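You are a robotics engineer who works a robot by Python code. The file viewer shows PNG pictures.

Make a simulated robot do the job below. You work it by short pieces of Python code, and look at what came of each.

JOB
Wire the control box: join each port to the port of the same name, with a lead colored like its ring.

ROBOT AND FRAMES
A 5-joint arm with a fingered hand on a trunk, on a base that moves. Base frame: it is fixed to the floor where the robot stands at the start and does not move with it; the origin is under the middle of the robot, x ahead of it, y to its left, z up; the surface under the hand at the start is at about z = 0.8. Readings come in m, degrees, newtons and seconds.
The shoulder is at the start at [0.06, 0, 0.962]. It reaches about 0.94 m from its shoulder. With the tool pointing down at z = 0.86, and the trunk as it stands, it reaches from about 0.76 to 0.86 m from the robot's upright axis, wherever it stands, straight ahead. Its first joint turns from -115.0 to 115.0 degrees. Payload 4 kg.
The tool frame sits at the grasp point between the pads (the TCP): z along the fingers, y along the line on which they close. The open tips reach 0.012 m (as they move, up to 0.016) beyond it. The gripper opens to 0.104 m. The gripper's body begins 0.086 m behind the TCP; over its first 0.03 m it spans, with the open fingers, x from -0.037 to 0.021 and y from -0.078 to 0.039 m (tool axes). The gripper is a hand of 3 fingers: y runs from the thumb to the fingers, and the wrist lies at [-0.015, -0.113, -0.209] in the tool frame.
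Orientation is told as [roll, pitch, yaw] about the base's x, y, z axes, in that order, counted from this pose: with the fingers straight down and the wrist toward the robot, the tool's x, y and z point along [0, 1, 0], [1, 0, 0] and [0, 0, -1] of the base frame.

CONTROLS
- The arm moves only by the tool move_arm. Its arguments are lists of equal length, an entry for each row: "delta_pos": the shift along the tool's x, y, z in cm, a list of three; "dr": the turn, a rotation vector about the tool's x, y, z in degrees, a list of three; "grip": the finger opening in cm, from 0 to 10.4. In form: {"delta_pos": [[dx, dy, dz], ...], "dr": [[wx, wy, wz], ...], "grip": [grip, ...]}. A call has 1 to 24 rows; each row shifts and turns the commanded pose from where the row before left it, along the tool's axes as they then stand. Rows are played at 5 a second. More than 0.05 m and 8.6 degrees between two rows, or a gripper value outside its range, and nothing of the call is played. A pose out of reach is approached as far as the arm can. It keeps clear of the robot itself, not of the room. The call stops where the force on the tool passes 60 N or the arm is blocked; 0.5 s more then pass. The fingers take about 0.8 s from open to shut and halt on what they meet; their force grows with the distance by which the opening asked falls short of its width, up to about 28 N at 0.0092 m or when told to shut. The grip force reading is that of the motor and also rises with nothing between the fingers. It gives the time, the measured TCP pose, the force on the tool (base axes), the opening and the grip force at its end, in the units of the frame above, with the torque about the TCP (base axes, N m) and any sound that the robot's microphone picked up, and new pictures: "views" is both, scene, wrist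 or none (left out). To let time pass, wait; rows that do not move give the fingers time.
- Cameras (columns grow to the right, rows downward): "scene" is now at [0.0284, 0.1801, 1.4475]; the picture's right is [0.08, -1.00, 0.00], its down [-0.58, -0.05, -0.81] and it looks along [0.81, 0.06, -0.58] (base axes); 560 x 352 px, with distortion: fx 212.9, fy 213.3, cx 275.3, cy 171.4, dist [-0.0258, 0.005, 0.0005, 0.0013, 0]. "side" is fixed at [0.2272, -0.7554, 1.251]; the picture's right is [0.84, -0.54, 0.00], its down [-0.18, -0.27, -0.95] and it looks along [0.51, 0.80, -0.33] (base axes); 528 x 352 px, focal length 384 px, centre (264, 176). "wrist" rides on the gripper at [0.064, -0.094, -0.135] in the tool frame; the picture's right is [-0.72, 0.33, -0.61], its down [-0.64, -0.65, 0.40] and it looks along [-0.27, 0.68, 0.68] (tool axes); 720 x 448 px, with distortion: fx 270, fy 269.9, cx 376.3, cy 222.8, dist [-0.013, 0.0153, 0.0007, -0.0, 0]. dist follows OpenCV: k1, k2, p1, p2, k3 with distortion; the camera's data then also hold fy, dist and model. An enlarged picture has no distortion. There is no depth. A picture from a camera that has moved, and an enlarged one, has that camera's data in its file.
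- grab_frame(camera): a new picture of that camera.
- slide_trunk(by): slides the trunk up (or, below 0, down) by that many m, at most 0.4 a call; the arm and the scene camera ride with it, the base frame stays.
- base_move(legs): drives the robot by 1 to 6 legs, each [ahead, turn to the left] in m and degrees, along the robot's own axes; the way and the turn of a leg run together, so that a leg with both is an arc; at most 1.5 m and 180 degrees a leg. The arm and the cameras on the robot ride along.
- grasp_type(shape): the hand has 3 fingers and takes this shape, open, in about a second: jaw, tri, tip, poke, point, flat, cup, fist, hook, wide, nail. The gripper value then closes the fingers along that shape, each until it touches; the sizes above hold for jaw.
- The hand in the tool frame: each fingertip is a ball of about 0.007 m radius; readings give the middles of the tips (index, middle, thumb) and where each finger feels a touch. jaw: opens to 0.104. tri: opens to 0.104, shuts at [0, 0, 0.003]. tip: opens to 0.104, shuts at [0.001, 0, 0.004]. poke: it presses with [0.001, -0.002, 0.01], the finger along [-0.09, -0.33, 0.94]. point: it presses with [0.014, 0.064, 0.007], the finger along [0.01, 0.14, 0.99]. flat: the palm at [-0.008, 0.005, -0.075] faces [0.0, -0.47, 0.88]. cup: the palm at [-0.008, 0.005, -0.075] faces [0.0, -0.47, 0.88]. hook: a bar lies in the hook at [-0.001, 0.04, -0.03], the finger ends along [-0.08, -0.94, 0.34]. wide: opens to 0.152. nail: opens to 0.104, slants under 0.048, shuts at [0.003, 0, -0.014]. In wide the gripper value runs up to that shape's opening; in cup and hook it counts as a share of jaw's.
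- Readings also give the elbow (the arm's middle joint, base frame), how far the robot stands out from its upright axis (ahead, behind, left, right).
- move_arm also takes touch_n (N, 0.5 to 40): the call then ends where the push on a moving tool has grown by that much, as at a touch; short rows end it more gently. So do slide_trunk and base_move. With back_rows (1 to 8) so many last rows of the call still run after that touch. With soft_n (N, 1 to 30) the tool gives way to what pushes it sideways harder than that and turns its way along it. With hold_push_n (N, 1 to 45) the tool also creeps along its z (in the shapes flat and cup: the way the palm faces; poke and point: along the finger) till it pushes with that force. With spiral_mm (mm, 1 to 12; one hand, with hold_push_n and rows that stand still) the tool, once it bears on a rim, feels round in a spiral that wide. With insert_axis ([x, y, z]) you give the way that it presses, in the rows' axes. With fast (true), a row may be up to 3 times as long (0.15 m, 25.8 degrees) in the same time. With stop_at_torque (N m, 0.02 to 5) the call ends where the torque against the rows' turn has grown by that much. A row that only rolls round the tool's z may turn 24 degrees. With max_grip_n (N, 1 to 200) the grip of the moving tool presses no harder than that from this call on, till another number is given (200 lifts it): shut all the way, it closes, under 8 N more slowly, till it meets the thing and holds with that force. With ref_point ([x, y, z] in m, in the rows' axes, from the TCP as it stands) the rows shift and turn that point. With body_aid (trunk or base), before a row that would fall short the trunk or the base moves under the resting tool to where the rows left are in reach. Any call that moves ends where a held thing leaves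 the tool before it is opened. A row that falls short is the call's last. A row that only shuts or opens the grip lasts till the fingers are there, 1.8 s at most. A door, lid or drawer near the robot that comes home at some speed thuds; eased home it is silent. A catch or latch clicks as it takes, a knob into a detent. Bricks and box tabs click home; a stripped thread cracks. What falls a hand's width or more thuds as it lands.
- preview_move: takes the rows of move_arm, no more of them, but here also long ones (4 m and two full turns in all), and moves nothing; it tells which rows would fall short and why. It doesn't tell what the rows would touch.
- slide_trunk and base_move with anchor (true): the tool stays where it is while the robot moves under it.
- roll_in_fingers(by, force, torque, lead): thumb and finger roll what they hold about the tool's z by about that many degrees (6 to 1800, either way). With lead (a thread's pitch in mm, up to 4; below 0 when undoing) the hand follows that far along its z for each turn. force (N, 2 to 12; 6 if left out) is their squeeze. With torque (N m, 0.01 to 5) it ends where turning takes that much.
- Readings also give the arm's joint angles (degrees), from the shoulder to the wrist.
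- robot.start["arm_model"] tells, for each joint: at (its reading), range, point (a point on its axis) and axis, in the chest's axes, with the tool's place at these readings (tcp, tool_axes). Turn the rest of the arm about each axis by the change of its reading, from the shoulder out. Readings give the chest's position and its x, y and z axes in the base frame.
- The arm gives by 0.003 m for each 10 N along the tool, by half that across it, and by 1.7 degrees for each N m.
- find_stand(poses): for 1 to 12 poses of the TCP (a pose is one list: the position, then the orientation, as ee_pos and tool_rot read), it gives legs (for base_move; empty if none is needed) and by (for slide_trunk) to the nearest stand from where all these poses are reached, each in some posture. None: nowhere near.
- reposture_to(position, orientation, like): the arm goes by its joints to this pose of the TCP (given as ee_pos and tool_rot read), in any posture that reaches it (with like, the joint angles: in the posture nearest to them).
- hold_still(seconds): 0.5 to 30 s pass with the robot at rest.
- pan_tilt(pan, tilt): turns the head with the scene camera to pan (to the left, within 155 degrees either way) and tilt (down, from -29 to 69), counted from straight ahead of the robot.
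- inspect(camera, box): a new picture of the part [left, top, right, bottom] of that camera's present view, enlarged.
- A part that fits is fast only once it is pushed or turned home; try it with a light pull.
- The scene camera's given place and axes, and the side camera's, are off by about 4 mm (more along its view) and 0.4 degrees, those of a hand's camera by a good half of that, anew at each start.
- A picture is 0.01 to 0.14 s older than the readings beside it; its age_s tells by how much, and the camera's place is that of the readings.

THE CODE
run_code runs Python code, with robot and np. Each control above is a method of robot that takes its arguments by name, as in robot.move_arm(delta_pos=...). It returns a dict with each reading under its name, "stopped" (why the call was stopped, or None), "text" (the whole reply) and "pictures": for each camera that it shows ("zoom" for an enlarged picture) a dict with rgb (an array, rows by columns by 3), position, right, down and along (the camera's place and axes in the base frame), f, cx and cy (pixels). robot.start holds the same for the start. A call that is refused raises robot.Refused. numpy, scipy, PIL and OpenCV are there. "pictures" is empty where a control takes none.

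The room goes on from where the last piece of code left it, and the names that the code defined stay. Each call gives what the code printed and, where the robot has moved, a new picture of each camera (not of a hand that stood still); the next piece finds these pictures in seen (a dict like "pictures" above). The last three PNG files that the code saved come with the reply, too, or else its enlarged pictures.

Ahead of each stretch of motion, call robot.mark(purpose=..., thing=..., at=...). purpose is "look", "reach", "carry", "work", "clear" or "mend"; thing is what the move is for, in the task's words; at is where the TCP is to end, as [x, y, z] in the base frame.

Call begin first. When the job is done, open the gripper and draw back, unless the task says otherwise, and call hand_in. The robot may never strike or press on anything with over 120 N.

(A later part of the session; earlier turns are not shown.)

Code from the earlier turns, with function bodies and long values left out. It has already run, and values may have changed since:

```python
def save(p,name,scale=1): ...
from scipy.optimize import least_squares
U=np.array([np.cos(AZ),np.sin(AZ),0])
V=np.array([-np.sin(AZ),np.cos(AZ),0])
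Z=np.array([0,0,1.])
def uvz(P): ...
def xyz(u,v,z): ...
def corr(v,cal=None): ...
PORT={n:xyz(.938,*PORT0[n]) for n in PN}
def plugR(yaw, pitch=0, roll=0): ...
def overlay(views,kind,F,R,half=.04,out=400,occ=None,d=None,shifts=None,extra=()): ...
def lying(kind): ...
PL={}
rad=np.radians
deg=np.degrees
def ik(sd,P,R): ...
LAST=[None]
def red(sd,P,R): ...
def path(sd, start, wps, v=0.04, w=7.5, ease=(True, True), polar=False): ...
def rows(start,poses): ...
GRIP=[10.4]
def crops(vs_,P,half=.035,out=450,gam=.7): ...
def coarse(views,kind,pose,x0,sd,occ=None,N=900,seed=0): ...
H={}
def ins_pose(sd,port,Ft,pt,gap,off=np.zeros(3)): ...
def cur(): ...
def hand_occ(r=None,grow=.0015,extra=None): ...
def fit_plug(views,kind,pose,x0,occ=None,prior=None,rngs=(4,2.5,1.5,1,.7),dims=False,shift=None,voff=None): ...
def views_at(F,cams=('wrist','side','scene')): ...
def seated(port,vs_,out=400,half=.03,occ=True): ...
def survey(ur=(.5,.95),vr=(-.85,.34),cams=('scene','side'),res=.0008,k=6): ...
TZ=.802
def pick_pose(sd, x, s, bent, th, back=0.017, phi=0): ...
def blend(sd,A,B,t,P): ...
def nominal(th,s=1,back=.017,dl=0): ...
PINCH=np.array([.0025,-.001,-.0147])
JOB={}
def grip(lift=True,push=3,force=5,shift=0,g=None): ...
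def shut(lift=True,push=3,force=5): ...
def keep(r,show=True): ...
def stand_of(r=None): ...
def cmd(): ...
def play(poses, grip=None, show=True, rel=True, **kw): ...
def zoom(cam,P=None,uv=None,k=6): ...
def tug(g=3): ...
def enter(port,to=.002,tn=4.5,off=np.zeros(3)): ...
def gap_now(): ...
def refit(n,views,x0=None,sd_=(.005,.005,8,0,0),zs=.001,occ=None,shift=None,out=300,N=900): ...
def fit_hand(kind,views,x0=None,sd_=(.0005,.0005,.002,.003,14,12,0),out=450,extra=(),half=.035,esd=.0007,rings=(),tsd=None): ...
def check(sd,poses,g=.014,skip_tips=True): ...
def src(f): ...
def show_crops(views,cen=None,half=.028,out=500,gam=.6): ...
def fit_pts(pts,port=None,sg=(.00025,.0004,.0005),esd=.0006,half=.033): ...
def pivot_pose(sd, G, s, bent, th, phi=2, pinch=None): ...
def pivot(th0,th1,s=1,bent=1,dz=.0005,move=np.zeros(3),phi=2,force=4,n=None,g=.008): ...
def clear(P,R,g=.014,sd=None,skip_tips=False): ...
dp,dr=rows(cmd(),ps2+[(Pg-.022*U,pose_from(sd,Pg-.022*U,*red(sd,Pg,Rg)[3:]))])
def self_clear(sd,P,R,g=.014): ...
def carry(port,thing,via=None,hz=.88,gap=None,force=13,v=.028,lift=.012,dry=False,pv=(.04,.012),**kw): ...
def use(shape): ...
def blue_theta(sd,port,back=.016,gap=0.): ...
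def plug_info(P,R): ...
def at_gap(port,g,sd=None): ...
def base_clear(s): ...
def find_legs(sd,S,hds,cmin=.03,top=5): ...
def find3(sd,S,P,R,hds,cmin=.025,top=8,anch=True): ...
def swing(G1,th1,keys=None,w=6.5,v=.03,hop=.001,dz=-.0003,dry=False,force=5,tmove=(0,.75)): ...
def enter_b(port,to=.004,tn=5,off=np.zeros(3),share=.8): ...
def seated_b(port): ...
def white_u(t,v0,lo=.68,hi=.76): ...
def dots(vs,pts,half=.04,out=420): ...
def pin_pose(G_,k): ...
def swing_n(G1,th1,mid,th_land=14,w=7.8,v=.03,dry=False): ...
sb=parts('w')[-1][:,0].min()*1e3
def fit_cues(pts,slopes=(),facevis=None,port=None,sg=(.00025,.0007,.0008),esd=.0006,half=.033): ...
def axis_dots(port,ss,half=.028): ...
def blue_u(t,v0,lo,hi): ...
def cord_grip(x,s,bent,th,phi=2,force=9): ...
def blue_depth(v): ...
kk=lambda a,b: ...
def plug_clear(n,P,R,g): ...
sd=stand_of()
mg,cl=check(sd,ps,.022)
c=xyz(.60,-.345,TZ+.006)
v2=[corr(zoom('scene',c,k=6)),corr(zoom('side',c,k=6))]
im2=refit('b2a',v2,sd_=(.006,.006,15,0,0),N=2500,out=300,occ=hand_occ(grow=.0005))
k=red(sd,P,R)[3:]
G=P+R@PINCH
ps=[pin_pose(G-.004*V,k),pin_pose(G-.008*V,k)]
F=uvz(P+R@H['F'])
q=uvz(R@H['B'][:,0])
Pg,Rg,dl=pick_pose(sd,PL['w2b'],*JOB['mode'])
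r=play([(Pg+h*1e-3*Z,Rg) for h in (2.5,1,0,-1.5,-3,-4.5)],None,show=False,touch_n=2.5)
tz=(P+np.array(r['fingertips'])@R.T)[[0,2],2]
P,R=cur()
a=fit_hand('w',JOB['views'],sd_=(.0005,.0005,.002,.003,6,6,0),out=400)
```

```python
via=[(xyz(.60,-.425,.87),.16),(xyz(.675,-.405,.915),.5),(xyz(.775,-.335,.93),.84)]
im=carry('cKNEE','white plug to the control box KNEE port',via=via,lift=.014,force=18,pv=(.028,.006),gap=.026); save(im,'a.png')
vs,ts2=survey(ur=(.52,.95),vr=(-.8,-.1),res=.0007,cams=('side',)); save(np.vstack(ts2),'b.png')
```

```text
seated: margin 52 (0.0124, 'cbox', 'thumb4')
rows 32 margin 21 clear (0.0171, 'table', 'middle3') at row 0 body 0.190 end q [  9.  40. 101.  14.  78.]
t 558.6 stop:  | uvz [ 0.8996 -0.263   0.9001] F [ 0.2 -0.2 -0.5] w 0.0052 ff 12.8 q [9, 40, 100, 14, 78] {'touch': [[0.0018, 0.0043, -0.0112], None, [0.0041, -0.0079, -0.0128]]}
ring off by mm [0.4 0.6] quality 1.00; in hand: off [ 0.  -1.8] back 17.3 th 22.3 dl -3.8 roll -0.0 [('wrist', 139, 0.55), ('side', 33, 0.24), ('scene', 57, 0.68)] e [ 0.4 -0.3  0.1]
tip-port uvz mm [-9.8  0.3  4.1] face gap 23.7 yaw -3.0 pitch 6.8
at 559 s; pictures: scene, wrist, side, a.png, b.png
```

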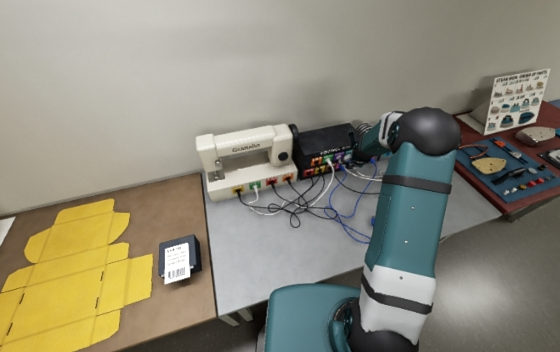

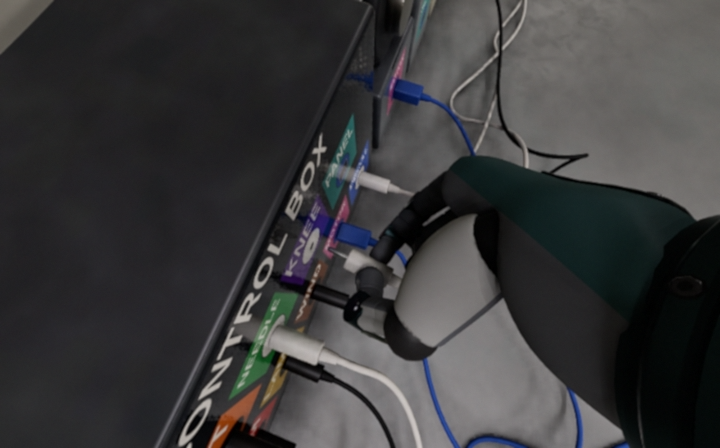

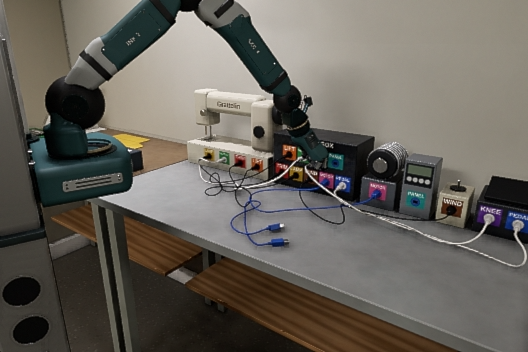

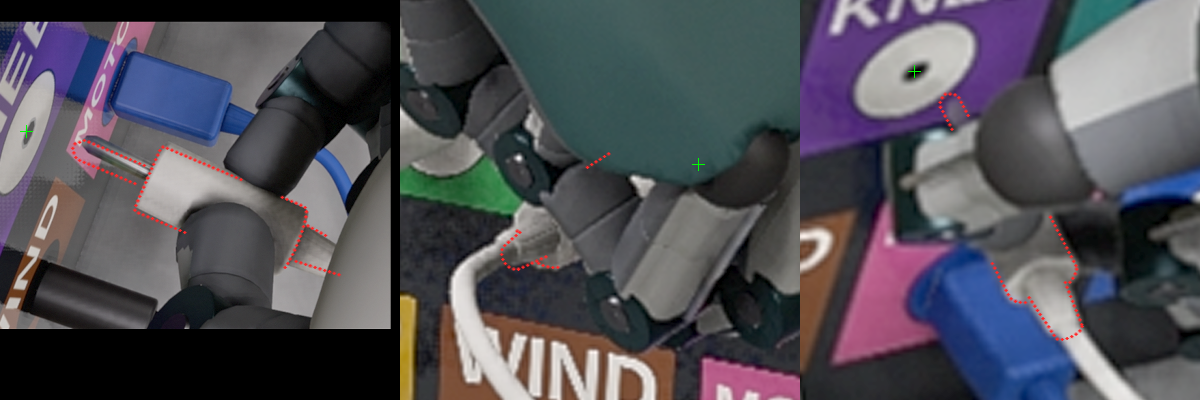

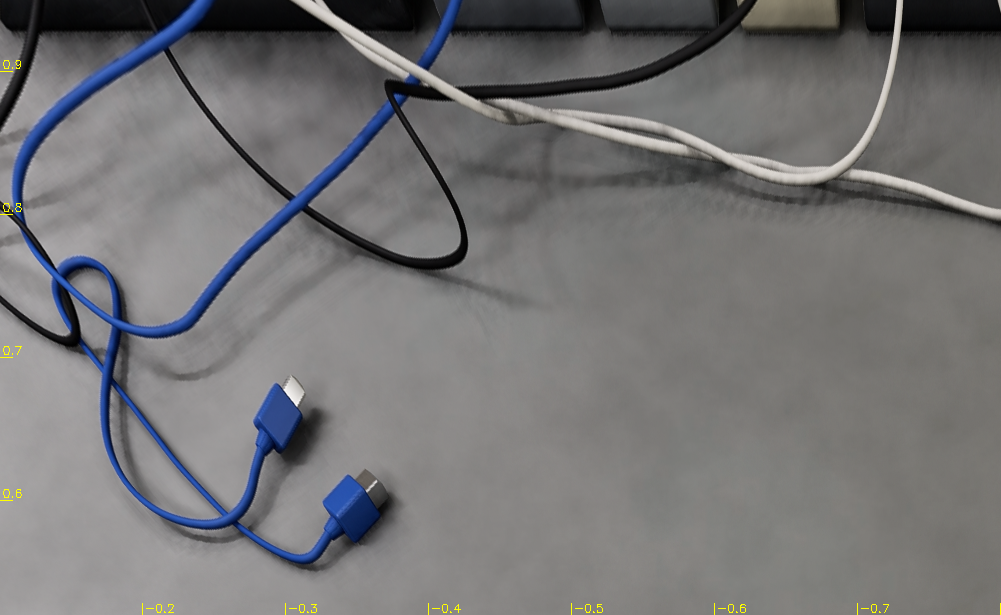

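```python
P,R=cur(); G=P+R@PINCH
a=show_crops(JOB['views'],G+.006*U,.034); save(a,'a.png')
```

```text
at 559 s; pictures: a.png
```

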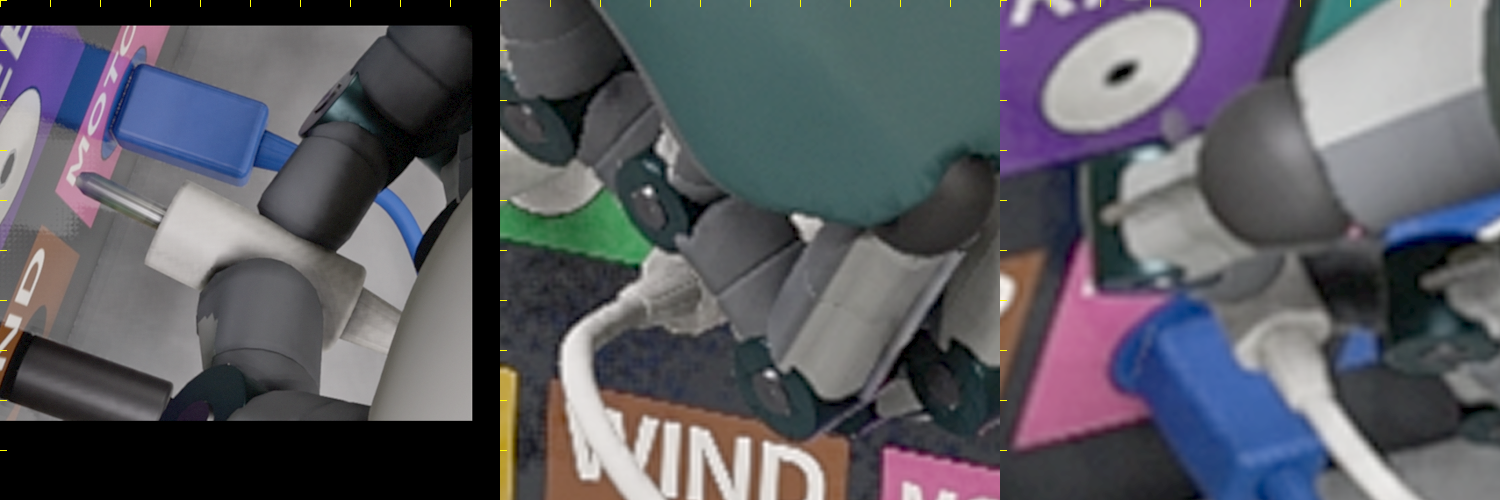

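```python
im=fit_pts([(0,14,(76,180)),(0,0,(166,221)),(0,-27.7,(349,306)),(1,sb,(132,303)),(2,sb,(316,397)),(2,13,(171,114)),(2,-27.7,(282,340))]); save(im,'a.png')
o=at_gap('cKNEE',0); print(ik(stand_of(),*o)['q'].round(),clear(*o,.008,stand_of(),True))
```

```text
in hand: off [-0.2 -1.7] back 16.9 th 25.0 dl 0.6 roll -0.0 e [ 0.4 -0.2  0.4] res [-0.9 -1.   0.1  0.3  0.5  1.2  0.8  0.   0.   0.4 -0.5  0.6  0.9 -0.3  0.1 -0.7]
tip-port uvz mm [-10.1  -1.3   2. ] face gap 24.1 yaw -5.6 pitch 2.4 
[ 8. 44. 93. 20. 73.] (0.0113, 'cbox', 'index4')
at 559 s; pictures: a.png
```

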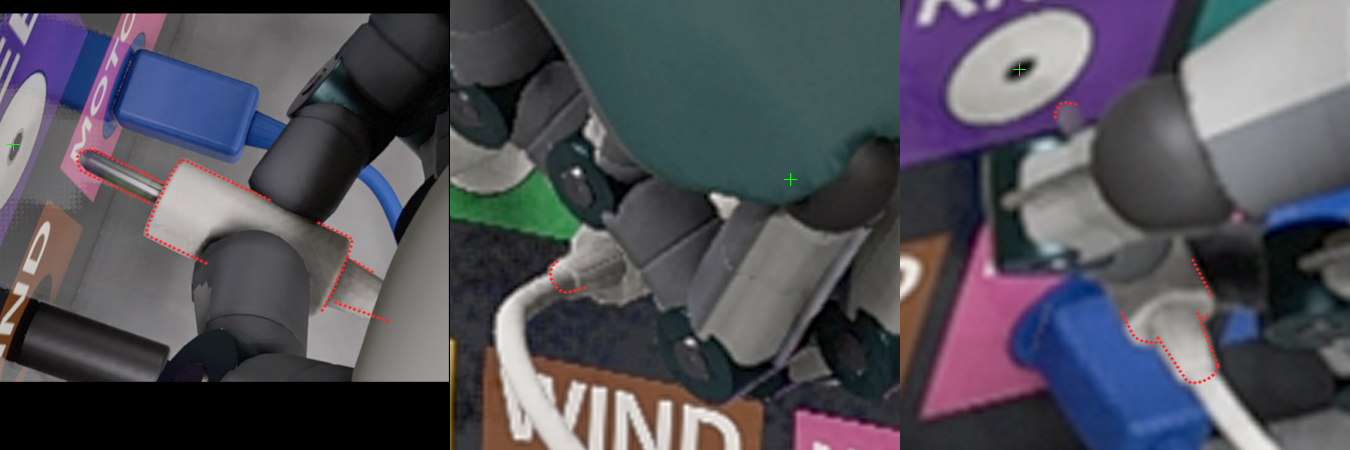

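```python
r=enter('cKNEE',to=.004); JOB['views']=views_at(PORT['cKNEE']-.02*U,('wrist','side','scene')); g=gap_now()
save(axis_dots('cKNEE',(0,g,g+.0277,g+.0382)),'a.png')
```

```text
t 561.8 stop: stopped in row 10: the force on the tool changed by as much as was ask | uvz [ 0.9135 -0.2642  0.8986] F [-1.6  0.2  0.2] w 0.0052 ff 15.2 q [8, 43, 95, 18, 72] {'touch': [[0.0018, 0.0039, -0.01], None, [0.0027, -0.0079, -0.0092]]}
gap by the hand 9.1 mm [[0.0035, 0.0078, -0.0139], [-0.0081, -0.0016, -0.0594], [0.004, -0.013, -0.0148]]
at 562 s; pictures: scene, wrist, side, a.png
```

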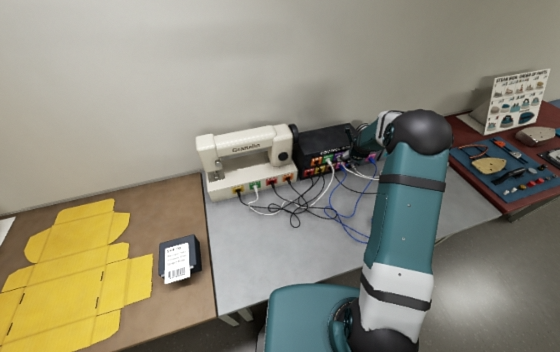

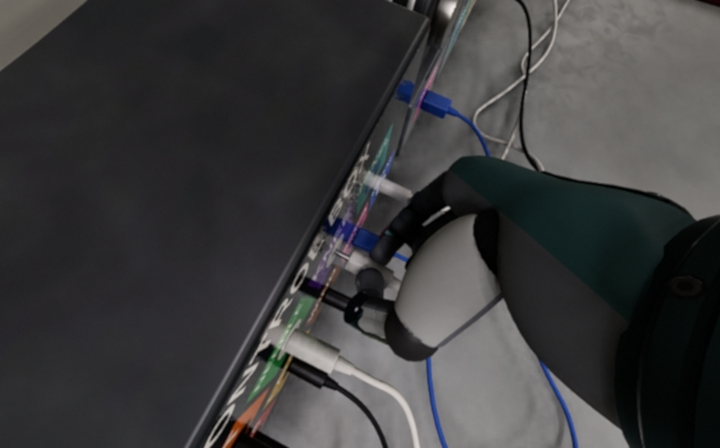

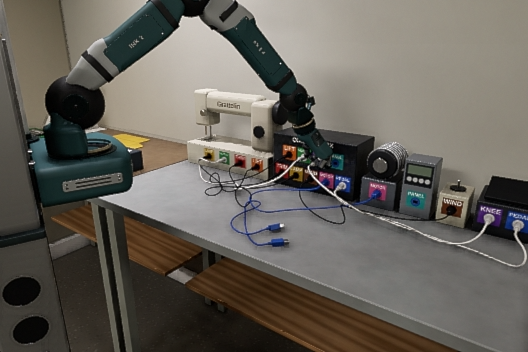

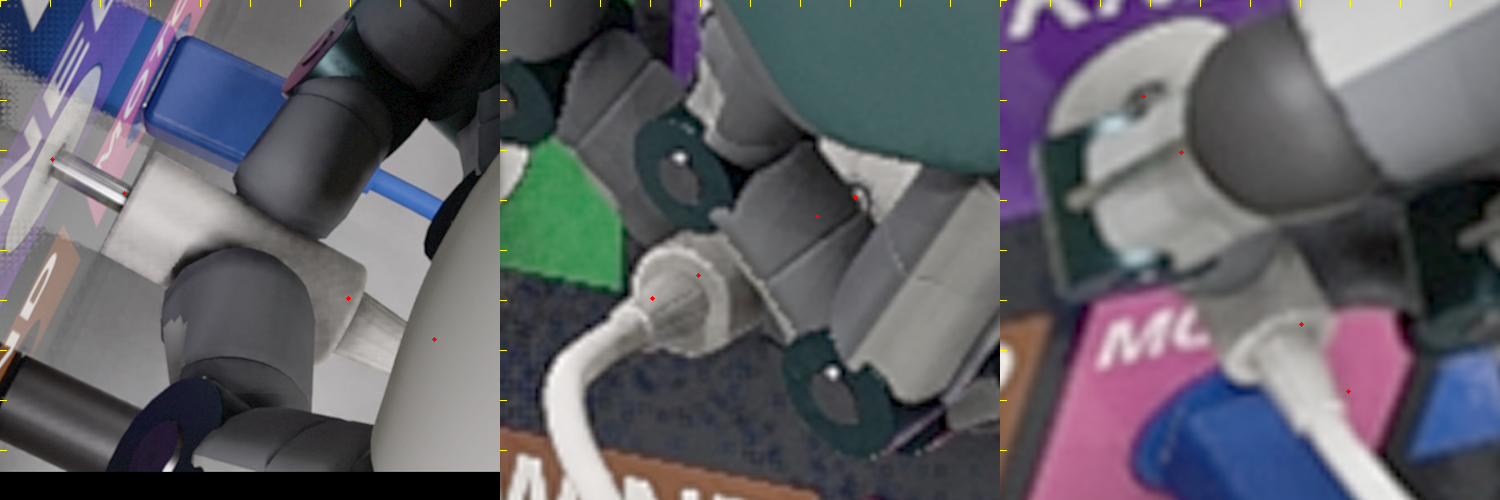

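```python
def tri(obs):
    cr=JOB['cr']; f=lambda X:np.concatenate([(cr[i].proj(X-(H['e'] if cr[i].name=='wrist' else 0))-np.array(uv))/cr[i].f*np.linalg.norm(X-cr[i].c)*1e3 for i,uv in obs])
    s=least_squares(f,PORT[JOB['port']]-.03*U,x_scale=1e-3); return uvz(s.x-PORT[JOB['port']])*1e3,s.fun.round(1)
print(tri([(0,(344,318)),(1,(182,292)),(2,(282,350))])); print(tri([(1,(133,322)),(2,(322,420))])); print(tri([(0,(53,163)),(1,(358,196)),(2,(146,96))]))
P,R=cur(); ft=np.array(LAST[0]['fingertips']); print(uvz(P+R@((ft[0]+ft[2])/2)-PORT['cKNEE'])*1e3, uvz(cmd()[0]-P)*1e3)
```

```text
(array([-37.4346,   1.9435,  -2.4469]), array([-0. ,  0.1, -0.2,  0.3,  0.2, -0.4]))
(array([-47.5743,   2.4187,  -3.3376]), array([-0.2,  0.2,  0.1, -0.2]))
(array([-0.2028, -0.0649,  0.2625]), array([ 0.1, -0.4, -0.3,  0. , -0.1,  0. ]))
[-26.3444   0.169    1.3247] [-0.1738 -0.2856 -0.1499]
at 562 s; pictures: none, as the robot has not moved
```

```python
Pc,Rc=cmd(); off=.0019*Z-.0013*V; g=gap_now()
xs=[0,.0008]+list(np.linspace(.0025,g+.0078,8)); ps=[(Pc+x*U+off*min(1,(i+1)/2),Rc) for i,x in enumerate(xs)]
r=play(ps,0,rel=False,max_grip_n=22); print(r.get('heard'),r['fingertips'],'gap %.1f'%(gap_now()*1e3))
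if 'snap' in str(r.get('heard')): tug()
JOB['views']=views_at(PORT['cKNEE']-.02*U,('wrist','side','scene')); save(axis_dots('cKNEE',(0,.0277,.0382)),'a.png')
```

```text
t 564.0 stop:  | uvz [ 0.9255 -0.265   0.9011] F [-11.6  -1.4  -0.1] w 0.0052 ff 22.5 q [8, 44, 92, 20, 73] {'touch': [[0.0026, 0.0042, -0.01], None, [0.0, -0.0081, -0.0094]], 'heard': 'snap'}
  err mm [-4.8  0.8  0.8] deg [ 0.34  0.04 -0.11]
snap [[0.0035, 0.0078, -0.0139], [-0.0081, -0.0016, -0.0594], [0.0025, -0.0126, -0.0157]] gap -2.9
pull 3.5 N ff 3.0 None None moved 2.8
at 565 s; pictures: scene, wrist, side, a.png
```

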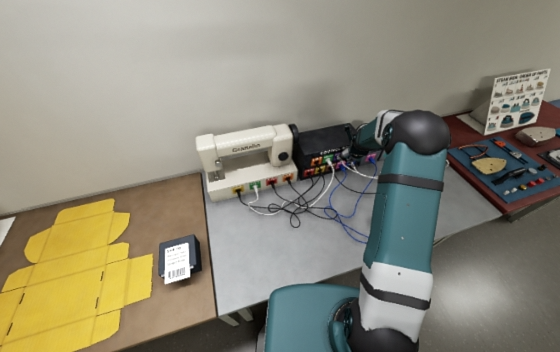

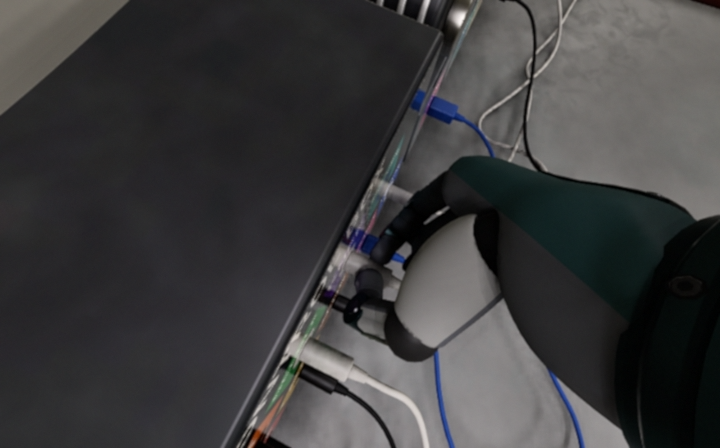

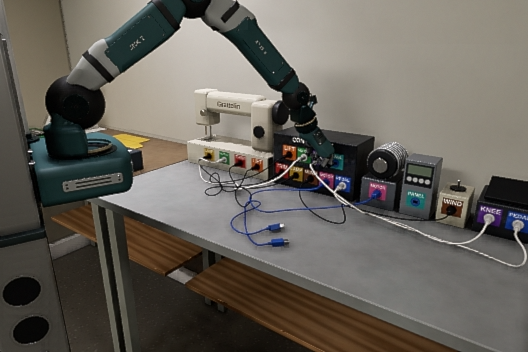

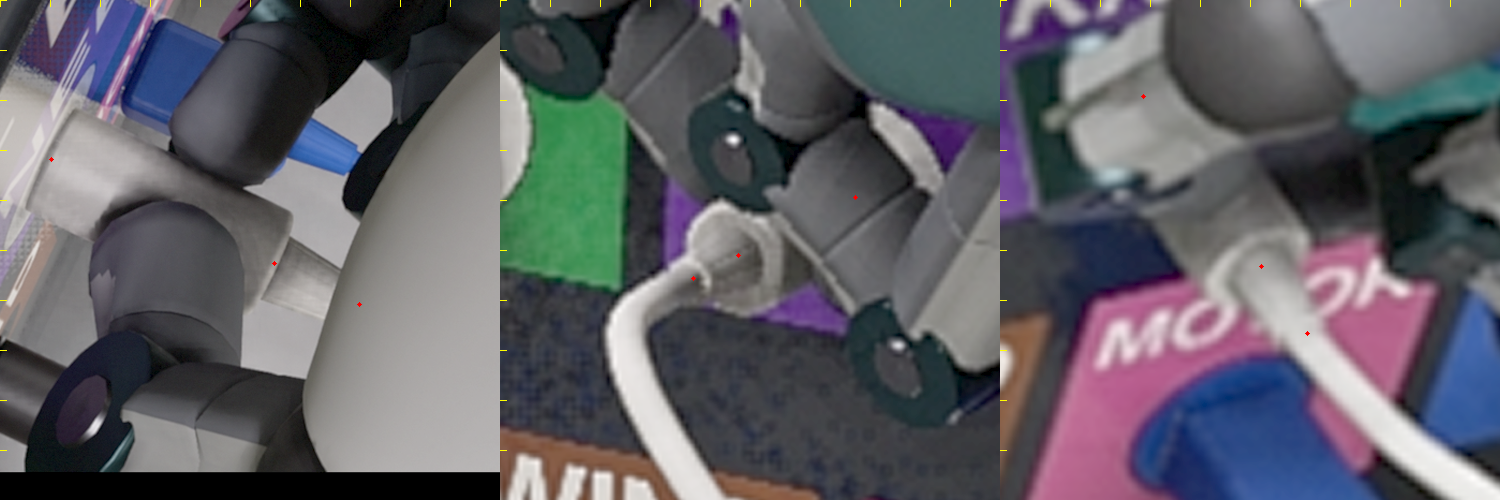

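```python
c=xyz(.66,-.295,TZ+.006); v2=[corr(zoom('side',c,k=6))]
im=refit('b2b',v2,x0=[.672,-.297,-15,TZ,0],sd_=(.008,.008,12,0,0),N=2500,out=300)
c=xyz(.595,-.35,TZ+.006); im2=refit('b2a',[corr(zoom('side',c,k=6))],sd_=(.005,.005,10,0,0),N=1500,out=300); save(np.hstack([im,im2]),'a.png')
use('tip'); sd=stand_of(); print(blue_theta(sd,'dPANEL',back=.017)[0])
for th in (36,42,46,50,55):
    o=pick_pose(sd,PL['b2b'],1,1,th,.0185,0); print(th,'dl %.1f'%o[2],ik(sd,*o[:2])['q'].round(),'mg %.0f'%ik(sd,*o[:2])['mg'],'body %.3f'%self_clear(sd,*o[:2]),clear(*o[:2],.028,sd,True),plug_clear('b2a',*o[:2],.028))
use('nail')
```

```text
b2b [  0.6701  -0.2993 -28.4652   0.802    3.0097] [('side', 198, 0.46)] moved [-1.9 -2.3]
b2a [  0.6013  -0.357  -44.0419   0.8021   0.1568] [('side', 202, 0.95)] moved [-0.7 -0.4]
41.44879516254
36 dl 29.1 [ 29.  48. 142. -60.  50.] mg 5 body 0.055 (0.0071, 'table', 'thumb2') (0.0259, 'middle6')
42 dl 25.3 [ 29.  52. 143. -68.  56.] mg 4 body 0.043 (0.0062, 'table', 'thumb2') (0.0227, 'middle6')
46 dl 23.2 [ 29.  55. 143. -74.  60.] mg 4 body 0.036 (0.0055, 'table', 'thumb2') (0.0208, 'middle6')
50 dl 21.4 [ 29.  58. 142. -79.  63.] mg 5 body 0.030 (0.0048, 'table', 'thumb2') (0.0192, 'middle7')
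55 dl 19.4 [ 29.  61. 142. -86.  67.] mg 5 body 0.026 (0.0039, 'table', 'thumb2') (0.017, 'middle7')
at 565 s; pictures: a.png
```

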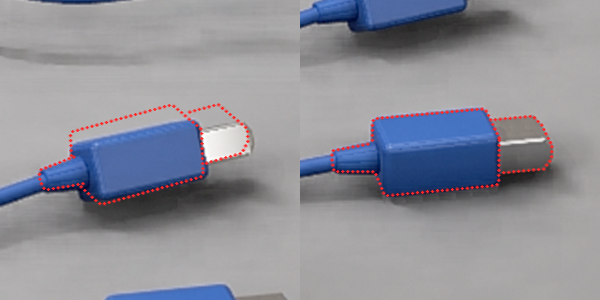

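```python
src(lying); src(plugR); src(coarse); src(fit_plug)
c=xyz(.66,-.295,TZ+.006); vb=[corr(zoom('side',c,k=6)),corr(zoom('scene',c,k=6))]
save(crops(vb,c,half=.035,out=600,gam=.7),'a.png')
```

```text
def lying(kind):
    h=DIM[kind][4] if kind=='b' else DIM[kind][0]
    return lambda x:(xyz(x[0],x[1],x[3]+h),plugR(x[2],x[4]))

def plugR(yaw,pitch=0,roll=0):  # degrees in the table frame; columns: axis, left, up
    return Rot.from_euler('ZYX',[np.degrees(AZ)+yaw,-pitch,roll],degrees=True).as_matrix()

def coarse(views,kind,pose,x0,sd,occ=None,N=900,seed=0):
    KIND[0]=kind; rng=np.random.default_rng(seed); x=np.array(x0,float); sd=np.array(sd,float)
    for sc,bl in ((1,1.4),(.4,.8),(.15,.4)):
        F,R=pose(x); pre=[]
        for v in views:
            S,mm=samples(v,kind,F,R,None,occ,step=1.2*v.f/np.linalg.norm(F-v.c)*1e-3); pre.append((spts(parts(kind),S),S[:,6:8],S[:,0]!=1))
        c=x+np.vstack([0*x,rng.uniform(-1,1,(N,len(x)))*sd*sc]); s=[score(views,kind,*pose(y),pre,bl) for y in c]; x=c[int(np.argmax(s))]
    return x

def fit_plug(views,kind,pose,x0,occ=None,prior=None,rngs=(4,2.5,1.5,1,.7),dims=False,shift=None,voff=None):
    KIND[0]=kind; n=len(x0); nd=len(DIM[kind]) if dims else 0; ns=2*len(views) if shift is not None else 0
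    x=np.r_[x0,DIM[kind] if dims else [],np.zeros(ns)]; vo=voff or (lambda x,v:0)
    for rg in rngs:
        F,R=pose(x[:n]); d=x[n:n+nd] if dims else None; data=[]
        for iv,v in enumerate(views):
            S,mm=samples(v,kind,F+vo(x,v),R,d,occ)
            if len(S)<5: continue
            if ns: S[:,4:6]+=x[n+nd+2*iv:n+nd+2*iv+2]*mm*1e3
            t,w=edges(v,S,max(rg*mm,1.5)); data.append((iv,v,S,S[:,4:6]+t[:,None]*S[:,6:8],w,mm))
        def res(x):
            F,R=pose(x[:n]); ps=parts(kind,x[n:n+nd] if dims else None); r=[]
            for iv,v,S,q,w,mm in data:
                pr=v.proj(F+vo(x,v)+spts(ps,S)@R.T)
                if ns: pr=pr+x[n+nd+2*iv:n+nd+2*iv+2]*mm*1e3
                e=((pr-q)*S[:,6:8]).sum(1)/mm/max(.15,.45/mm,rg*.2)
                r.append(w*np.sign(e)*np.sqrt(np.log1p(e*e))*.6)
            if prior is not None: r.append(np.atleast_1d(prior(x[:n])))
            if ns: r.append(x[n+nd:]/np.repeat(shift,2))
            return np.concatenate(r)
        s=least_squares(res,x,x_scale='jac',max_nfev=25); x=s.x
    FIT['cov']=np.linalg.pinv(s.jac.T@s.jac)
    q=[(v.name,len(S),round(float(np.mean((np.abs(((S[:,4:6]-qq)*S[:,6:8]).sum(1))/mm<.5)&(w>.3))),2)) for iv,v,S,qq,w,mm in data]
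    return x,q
at 565 s; pictures: a.png
```

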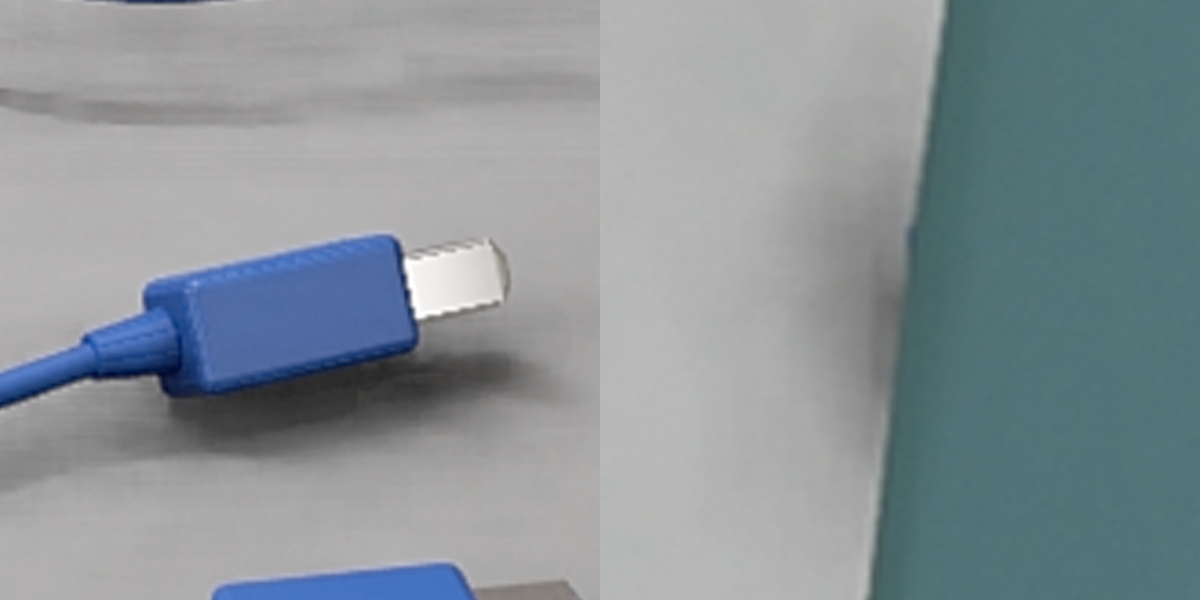

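```python
sd=stand_of(); P,R=cur(); use('tip'); oh=pivot_pose(sd,xyz(.648,-.302,.885),1,1,42,0); use('nail'); top=oh[:2]
w=[(P-.012*R[:,2]-.007*U+.002*Z,R),(P-.034*R[:,2]-.034*U+.008*Z,R)]
ps=[(P-.005*R[:,2]-.003*U+.0006*Z,R)]+path(sd,(P,R),w+[blend(sd,w[-1],top,.5,xyz(.76,-.285,.935)),top],w=8.2); mg,cl=check(sd,ps,.02); print(clear(P,R,.02,sd,True)); assert mg>1 and cl>.001
robot.mark(purpose='clear',thing='let go of the white plug in the control box KNEE port',at=top[0].round(3).tolist())
r=play([(P-.0003*U,R)]*2+ps,2.0,max_grip_n=200)
robot.mark(purpose='reach',thing='first plug of the blue PANEL lead',at=xyz(.655,-.293,.81).round(3).tolist())
keep(robot.grasp_type(shape='tip'),False); use('tip'); GRIP[0]=10.4
c=xyz(.66,-.295,TZ+.006); vb=[corr(zoom(cam,c,k=5 if cam=='wrist' else 6)) for cam in ('side','scene','wrist')]
def fit_free(n,vb,x0,sd_,N=2500,out=400):
    pose=lambda x:(xyz(x[0],x[1],x[3]),plugR(x[2],x[4],x[5])); oc=hand_occ(grow=.0005)
    x=coarse(vb,'b',pose,np.array(x0,float),sd_,occ=oc,N=N)
    x,q=fit_plug(vb,'b',pose,x,occ=oc,rngs=(2,1.5,1,.7),shift=[.0008 if v.name=='scene' else .0005 for v in vb]); print(x[:6].round(4),q); FREE[n]=x[:6]
    return overlay(vb,'b',*pose(x),out=out,half=.035,occ=oc,shifts=x[6:])
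FREE={}
im=fit_free('b2b',vb,[.671,-.295,-20,.811,3,-27],(.005,.005,12,.002,5,8)); save(im,'a.png')
save(seated('cKNEE',views_at(PORT['cKNEE']-.015*U,('side','scene')),out=300),'b.png')
```

```text
rows 11 margin -2 clear (0.0074, 'cKNEE', 'middle3') at row 0 body 0.044 end q [ 31.  34. 149. -57.  56.]
(0.0025, 'cKNEE', 'middle3')
Traceback (most recent call last):
  File "code282", line 3, in <module>
    ps=[(P-.005*R[:,2]-.003*U+.0006*Z,R)]+path(sd,(P,R),w+[blend(sd,w[-1],top,.5,xyz(.76,-.285,.935)),top],w=8.2); mg,cl=check(sd,ps,.02); print(clear(P,R,.02,sd,True)); assert mg>1 and cl>.001
                                                                                                                                                                                 ^^^^^^^^^^^^^^^^
AssertionError
at 565 s; pictures: none, as the robot has not moved
```

```python
use('tip'); oh=pivot_pose(sd,xyz(.668,-.318,.882),1,1,36,0); use('nail'); top=oh[:2]
ps=[(P-.005*R[:,2]-.003*U+.0006*Z,R)]+path(sd,(P,R),w+[blend(sd,w[-1],top,.5,xyz(.77,-.29,.935)),top],w=8.2); mg,cl=check(sd,ps,.02); assert mg>1 and cl>.001
robot.mark(purpose='clear',thing='let go of the white plug in the control box KNEE port',at=top[0].round(3).tolist())
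r=play([(P-.0003*U,R)]*2+ps,2.0,max_grip_n=200)
robot.mark(purpose='reach',thing='first plug of the blue PANEL lead',at=xyz(.655,-.293,.81).round(3).tolist())
keep(robot.grasp_type(shape='tip'),False); use('tip'); GRIP[0]=10.4
c=xyz(.66,-.295,TZ+.006); vb=[corr(zoom(cam,c,k=5 if cam=='wrist' else 6)) for cam in ('side','scene','wrist')]
def fit_free(n,vb,x0,sd_,N=2500,out=400,g=None):
    pose=lambda x:(xyz(x[0],x[1],x[3]),plugR(x[2],x[4],x[5])); oc=hand_occ(grow=.0005)
    x=coarse(vb,'b',pose,np.array(x0,float),sd_,occ=oc,N=N)
    x,q=fit_plug(vb,'b',pose,x,occ=oc,rngs=(2,1.5,1,.7),shift=[.0008 if v.name=='scene' else .0005 for v in vb]); print(x[:6].round(4),q); FREE[n]=x[:6]
    return overlay(vb,'b',*pose(x),out=out,half=.035,occ=oc,shifts=x[6:])
FREE={}
save(crops(vb,c,half=.04,out=450),'a.png')
save(seated('cKNEE',views_at(PORT['cKNEE']-.015*U,('side','scene')),out=300),'b.png')
```

```text
rows 11 margin 4 clear (0.0074, 'cKNEE', 'middle3') at row 0 body 0.082 end q [ 30.  32. 143. -45.  50.]
t 568.4 stop:  | uvz [ 0.6658 -0.3171  0.8845] F [ 0.6  0.1 -0.6] w 0.0205 ff 0.1 q [30, 32, 143, -45, 50] {}
at 569 s; pictures: scene, wrist, side, a.png, b.png
```

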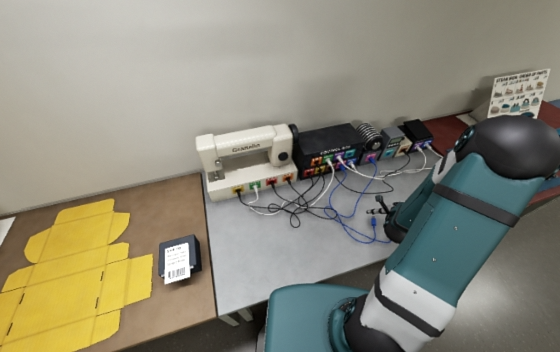

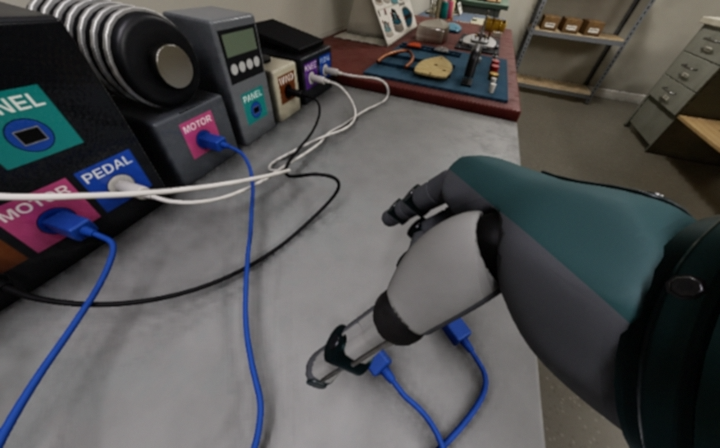

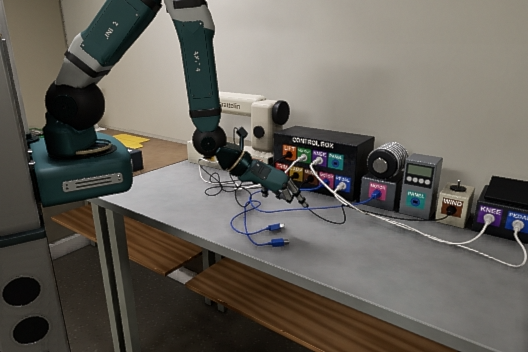

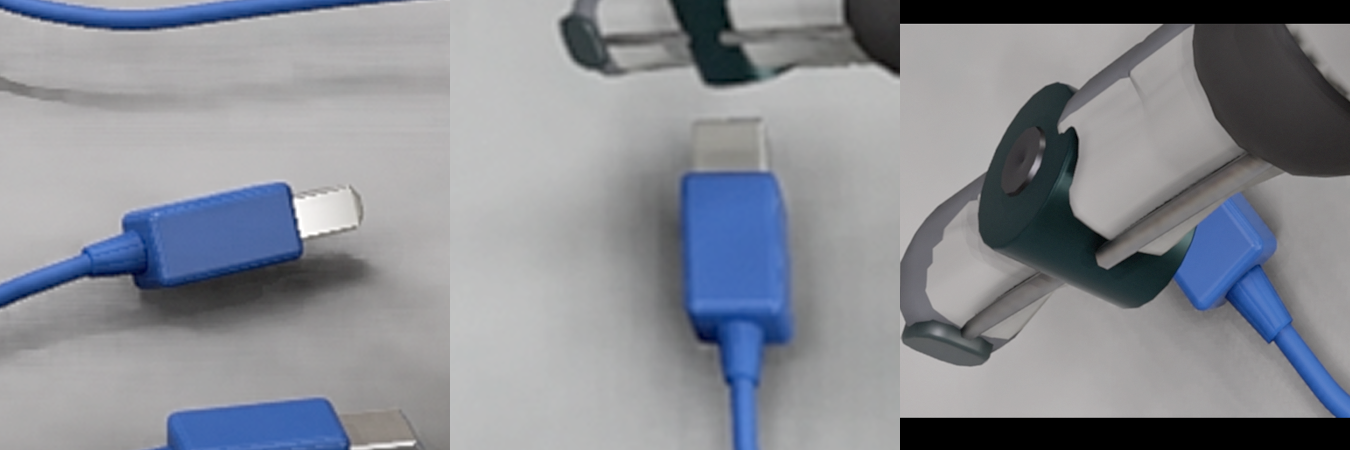

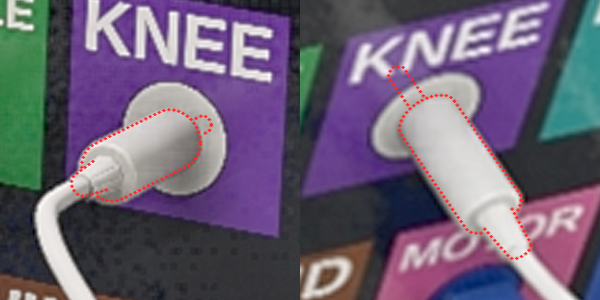

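```python
im=fit_free('b2b',vb[:2],[.671,-.295,-15,.811,3,-27],(.005,.005,12,.002,5,8),out=450); save(im,'a.png')
x=FREE['b2b']; B=plugR(x[2],x[4],x[5]); G=xyz(x[0],x[1],x[3])-.0185*B[:,0]; print(uvz(G),uvz(B[:,1]))
PL['b2b'][:3]=x[:3]
for phi in (0,-6,-10):
  for th in (42,50,56):
    o=pick_pose(sd,PL['b2b'],1,1,th,.0185,phi); o2=(o[0]+(.0145*np.sin(rad(-phi)))*Z,o[1]); print(phi,th,'dl %.1f'%o[2],'mg %.0f'%ik(sd,*o[:2])['mg'],'body %.3f'%self_clear(sd,*o[:2]),clear(*o2,.03,sd,True))
```

```text
[  0.6614  -0.3058 -30.718    0.812    1.5038 -28.2142] [('side', 187, 0.87), ('scene', 129, 0.56)]
[ 0.6455 -0.2964  0.8115] [ 0.4608  0.7512 -0.4726]
0 42 dl 26.2 mg 4 body 0.039 (0.0062, 'table', 'thumb2')
0 50 dl 22.2 mg 4 body 0.026 (0.0048, 'table', 'thumb2')
0 56 dl 20.0 mg 5 body 0.023 (0.0037, 'table', 'thumb2')
-6 42 dl 28.9 mg 4 body 0.031 (0.0046, 'table', 'thumb2')
-6 50 dl 24.6 mg 5 body 0.023 (0.0032, 'table', 'thumb2')
-6 56 dl 22.0 mg 6 body 0.024 (0.0021, 'table', 'thumb2')
-10 42 dl 30.4 mg 4 body 0.027 (0.0035, 'table', 'thumb2')
-10 50 dl 25.9 mg 6 body 0.023 (0.0021, 'table', 'thumb2')
-10 56 dl 23.1 mg 7 body 0.027 (0.001, 'table', 'thumb2')
at 569 s; pictures: a.png
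```

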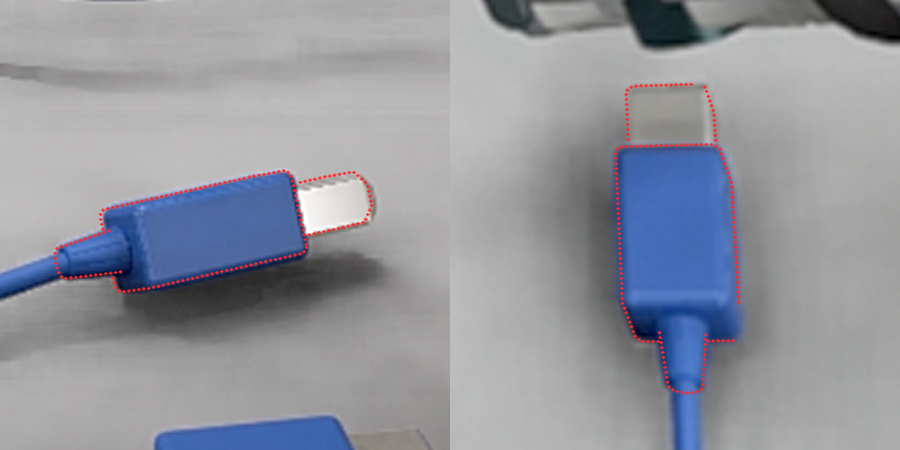

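```python
sd=stand_of(); P,R=cur(); PL['b2b'][:3]=[.6618,-.3053,-29.5]; JOB.update(n='b2b',mode=(1,1,53,.0175,0)); Pg,Rg,dl=pick_pose(sd,PL['b2b'],*JOB['mode']); print(dl)
ps=path(sd,(P,R),[(Pg+.04*Z+.006*U-.006*V,Rg),(Pg+.014*Z,Rg)],v=.02,w=7); mg,cl=check(sd,ps,.032); assert mg>1 and cl>0
dp,dr=rows(cmd(),ps+[(Pg,Rg)]); print(robot.preview_move(delta_pos=dp,dr=dr,grip=[3.2]*len(dp))['text'][:300])
g=np.maximum(3.2,np.linspace(8,-3,len(ps))); r=play(ps,g)
c=xyz(.65,-.298,TZ+.009); vb=[corr(zoom(cam,c,k=5 if cam=='wrist' else 6)) for cam in ('wrist','scene','side')]
im=fit_free('b2b',vb[:2],FREE['b2b'],(.002,.002,5,.001,3,4),N=1000,out=450); save(np.hstack([im,crops([vb[2]],c,half=.04,out=450)]),'a.png')
```

```text
19.89708520668899
rows 7 margin 1 clear (0.0183, 'table', 'thumb2') at row 6 body 0.022 end q [ 31.  57. 144. -82.  66.]
Traceback (most recent call last):
  File "code285", line 2, in <module>
    ps=path(sd,(P,R),[(Pg+.04*Z+.006*U-.006*V,Rg),(Pg+.014*Z,Rg)],v=.02,w=7); mg,cl=check(sd,ps,.032); assert mg>1 and cl>0
                                                                                                              ^^^^^^^^^^^^^
AssertionError
at 569 s; pictures: none, as the robot has not moved
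```

```python
Gg=Pg+Rg@PINCH; via=pivot_pose(sd,Gg+.038*Z+.010*U-.011*V,1,1,46,0)[:2]
ps=path(sd,(P,R),[via,(Pg+.014*Z,Rg)],v=.02,w=7); mg,cl=check(sd,ps,.032); assert mg>1 and cl>0
dp,dr=rows(cmd(),ps+[(Pg,Rg)]); print(robot.preview_move(delta_pos=dp,dr=dr,grip=[3.2]*len(dp))['text'][:300])
g=np.maximum(3.2,np.linspace(8,-3,len(ps))); r=play(ps,g)
c=xyz(.65,-.298,TZ+.009); vb=[corr(zoom(cam,c,k=5 if cam=='wrist' else 6)) for cam in ('wrist','scene','side')]
im=fit_free('b2b',vb[:2],FREE['b2b'],(.002,.002,5,.001,3,4),N=1000,out=450); save(np.hstack([im,crops([vb[2]],c,half=.04,out=450)]),'a.png')
```

```text
rows 6 margin 2 clear (0.0183, 'table', 'thumb2') at row 5 body 0.022 end q [ 31.  57. 144. -82.  66.]
every row is in reach
fingertips at the last pose, as now bent (base frame): [[0.722, -0.091, 0.809], [0.665, -0.04, 0.831], [0.698, 0.022, 0.809]]
t 571.0 stop:  | uvz [ 0.6438 -0.2969  0.8243] F [ 0.2 -0.8  0.7] w 0.0319 ff 0.1 q [31, 57, 144, -82, 65] {}
[  0.6614  -0.3061 -31.4002   0.8112   1.9086 -29.8969] [('wrist', 133, 0.86), ('scene', 69, 0.72)]
at 571 s; pictures: scene, wrist, side, a.png
```

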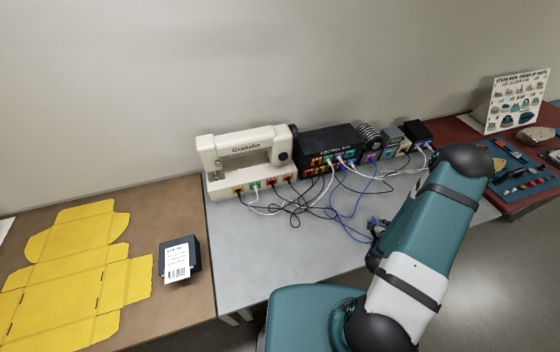

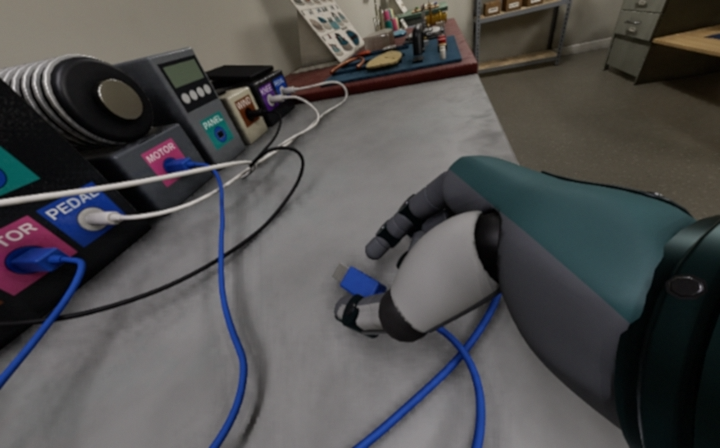

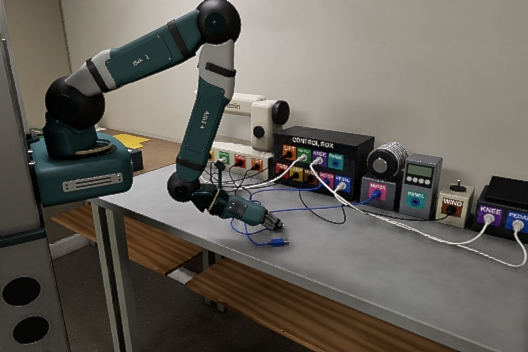

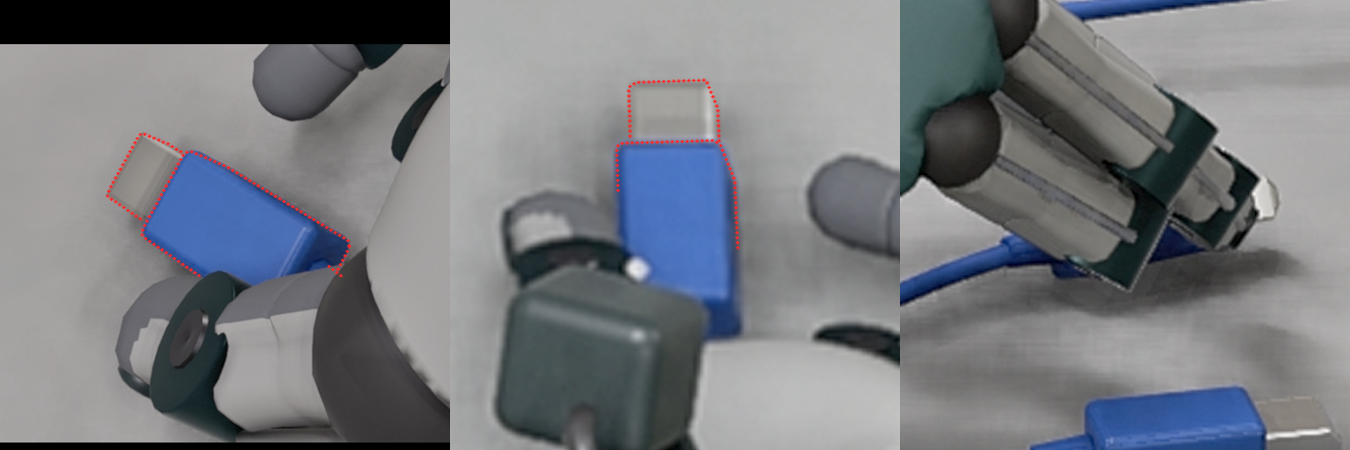

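```python
PL['b2b'][:3]=[.6614,-.306,-31]; Pg,Rg,dl=pick_pose(sd,PL['b2b'],*JOB['mode'])
r=play([(Pg+h*1e-3*Z,Rg) for h in (10,7,4,2,.7,-.5,-1.7,-3)],None,show=False,touch_n=2.5); P,R=cur(); tz=(P+np.array(r['fingertips'])@R.T)[[0,2],2]; print('down:',(r['stopped'] or 'no touch')[:20],tz.round(4),r.get('touch'),(uvz(P-Pg)*1e3).round(1))
if tz.min()<.811:
    r=play([(P+.0008*Z,R)],0,max_grip_n=12); print(r['fingertips'])
    H['kind']='b'; H['x']=np.r_[0,0,0,.0175,53,10,-10]; JOB['port']=None
    P,R=cur(); JOB['views']=views_at(P+R@PINCH,('wrist','scene','side'))
    im=fit_hand('b',JOB['views'],sd_=(.0005,.0005,.001,.002,5,12,15),out=450); print(plug_info(*cur())); save(im,'a.png')
```

```text
down: stopped in row 8: th [0.8083 0.8083] [None, None, [-0.005, -0.0261, 0.0117]] [ 1.2  0.7 -0.4]
t 573.9 stop:  | uvz [ 0.6444 -0.2956  0.8106] F [ 0.8 -0.3  1.7] w 0.0103 ff 1.6 q [30, 60, 142, -83, 65] {'touch': [[-0.0004, 0.0083, 0.0067], None, [-0.0019, -0.0146, 0.0069]]}
[[0.0016, 0.0131, 0.0052], [-0.0091, -0.0041, -0.0476], [0.0007, -0.0169, 0.004]]
in hand: off [-1.1  0.1] back 16.5 th 53.3 dl 8.0 roll -7.2 [('wrist', 157, 0.86), ('scene', 110, 0.79), ('side', 97, 0.77)] e [ 0.8 -0.6  0.3]
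yaw -17 pitch -0 roll -7 low 0.802
at 574 s; pictures: scene, wrist, side, a.png
```

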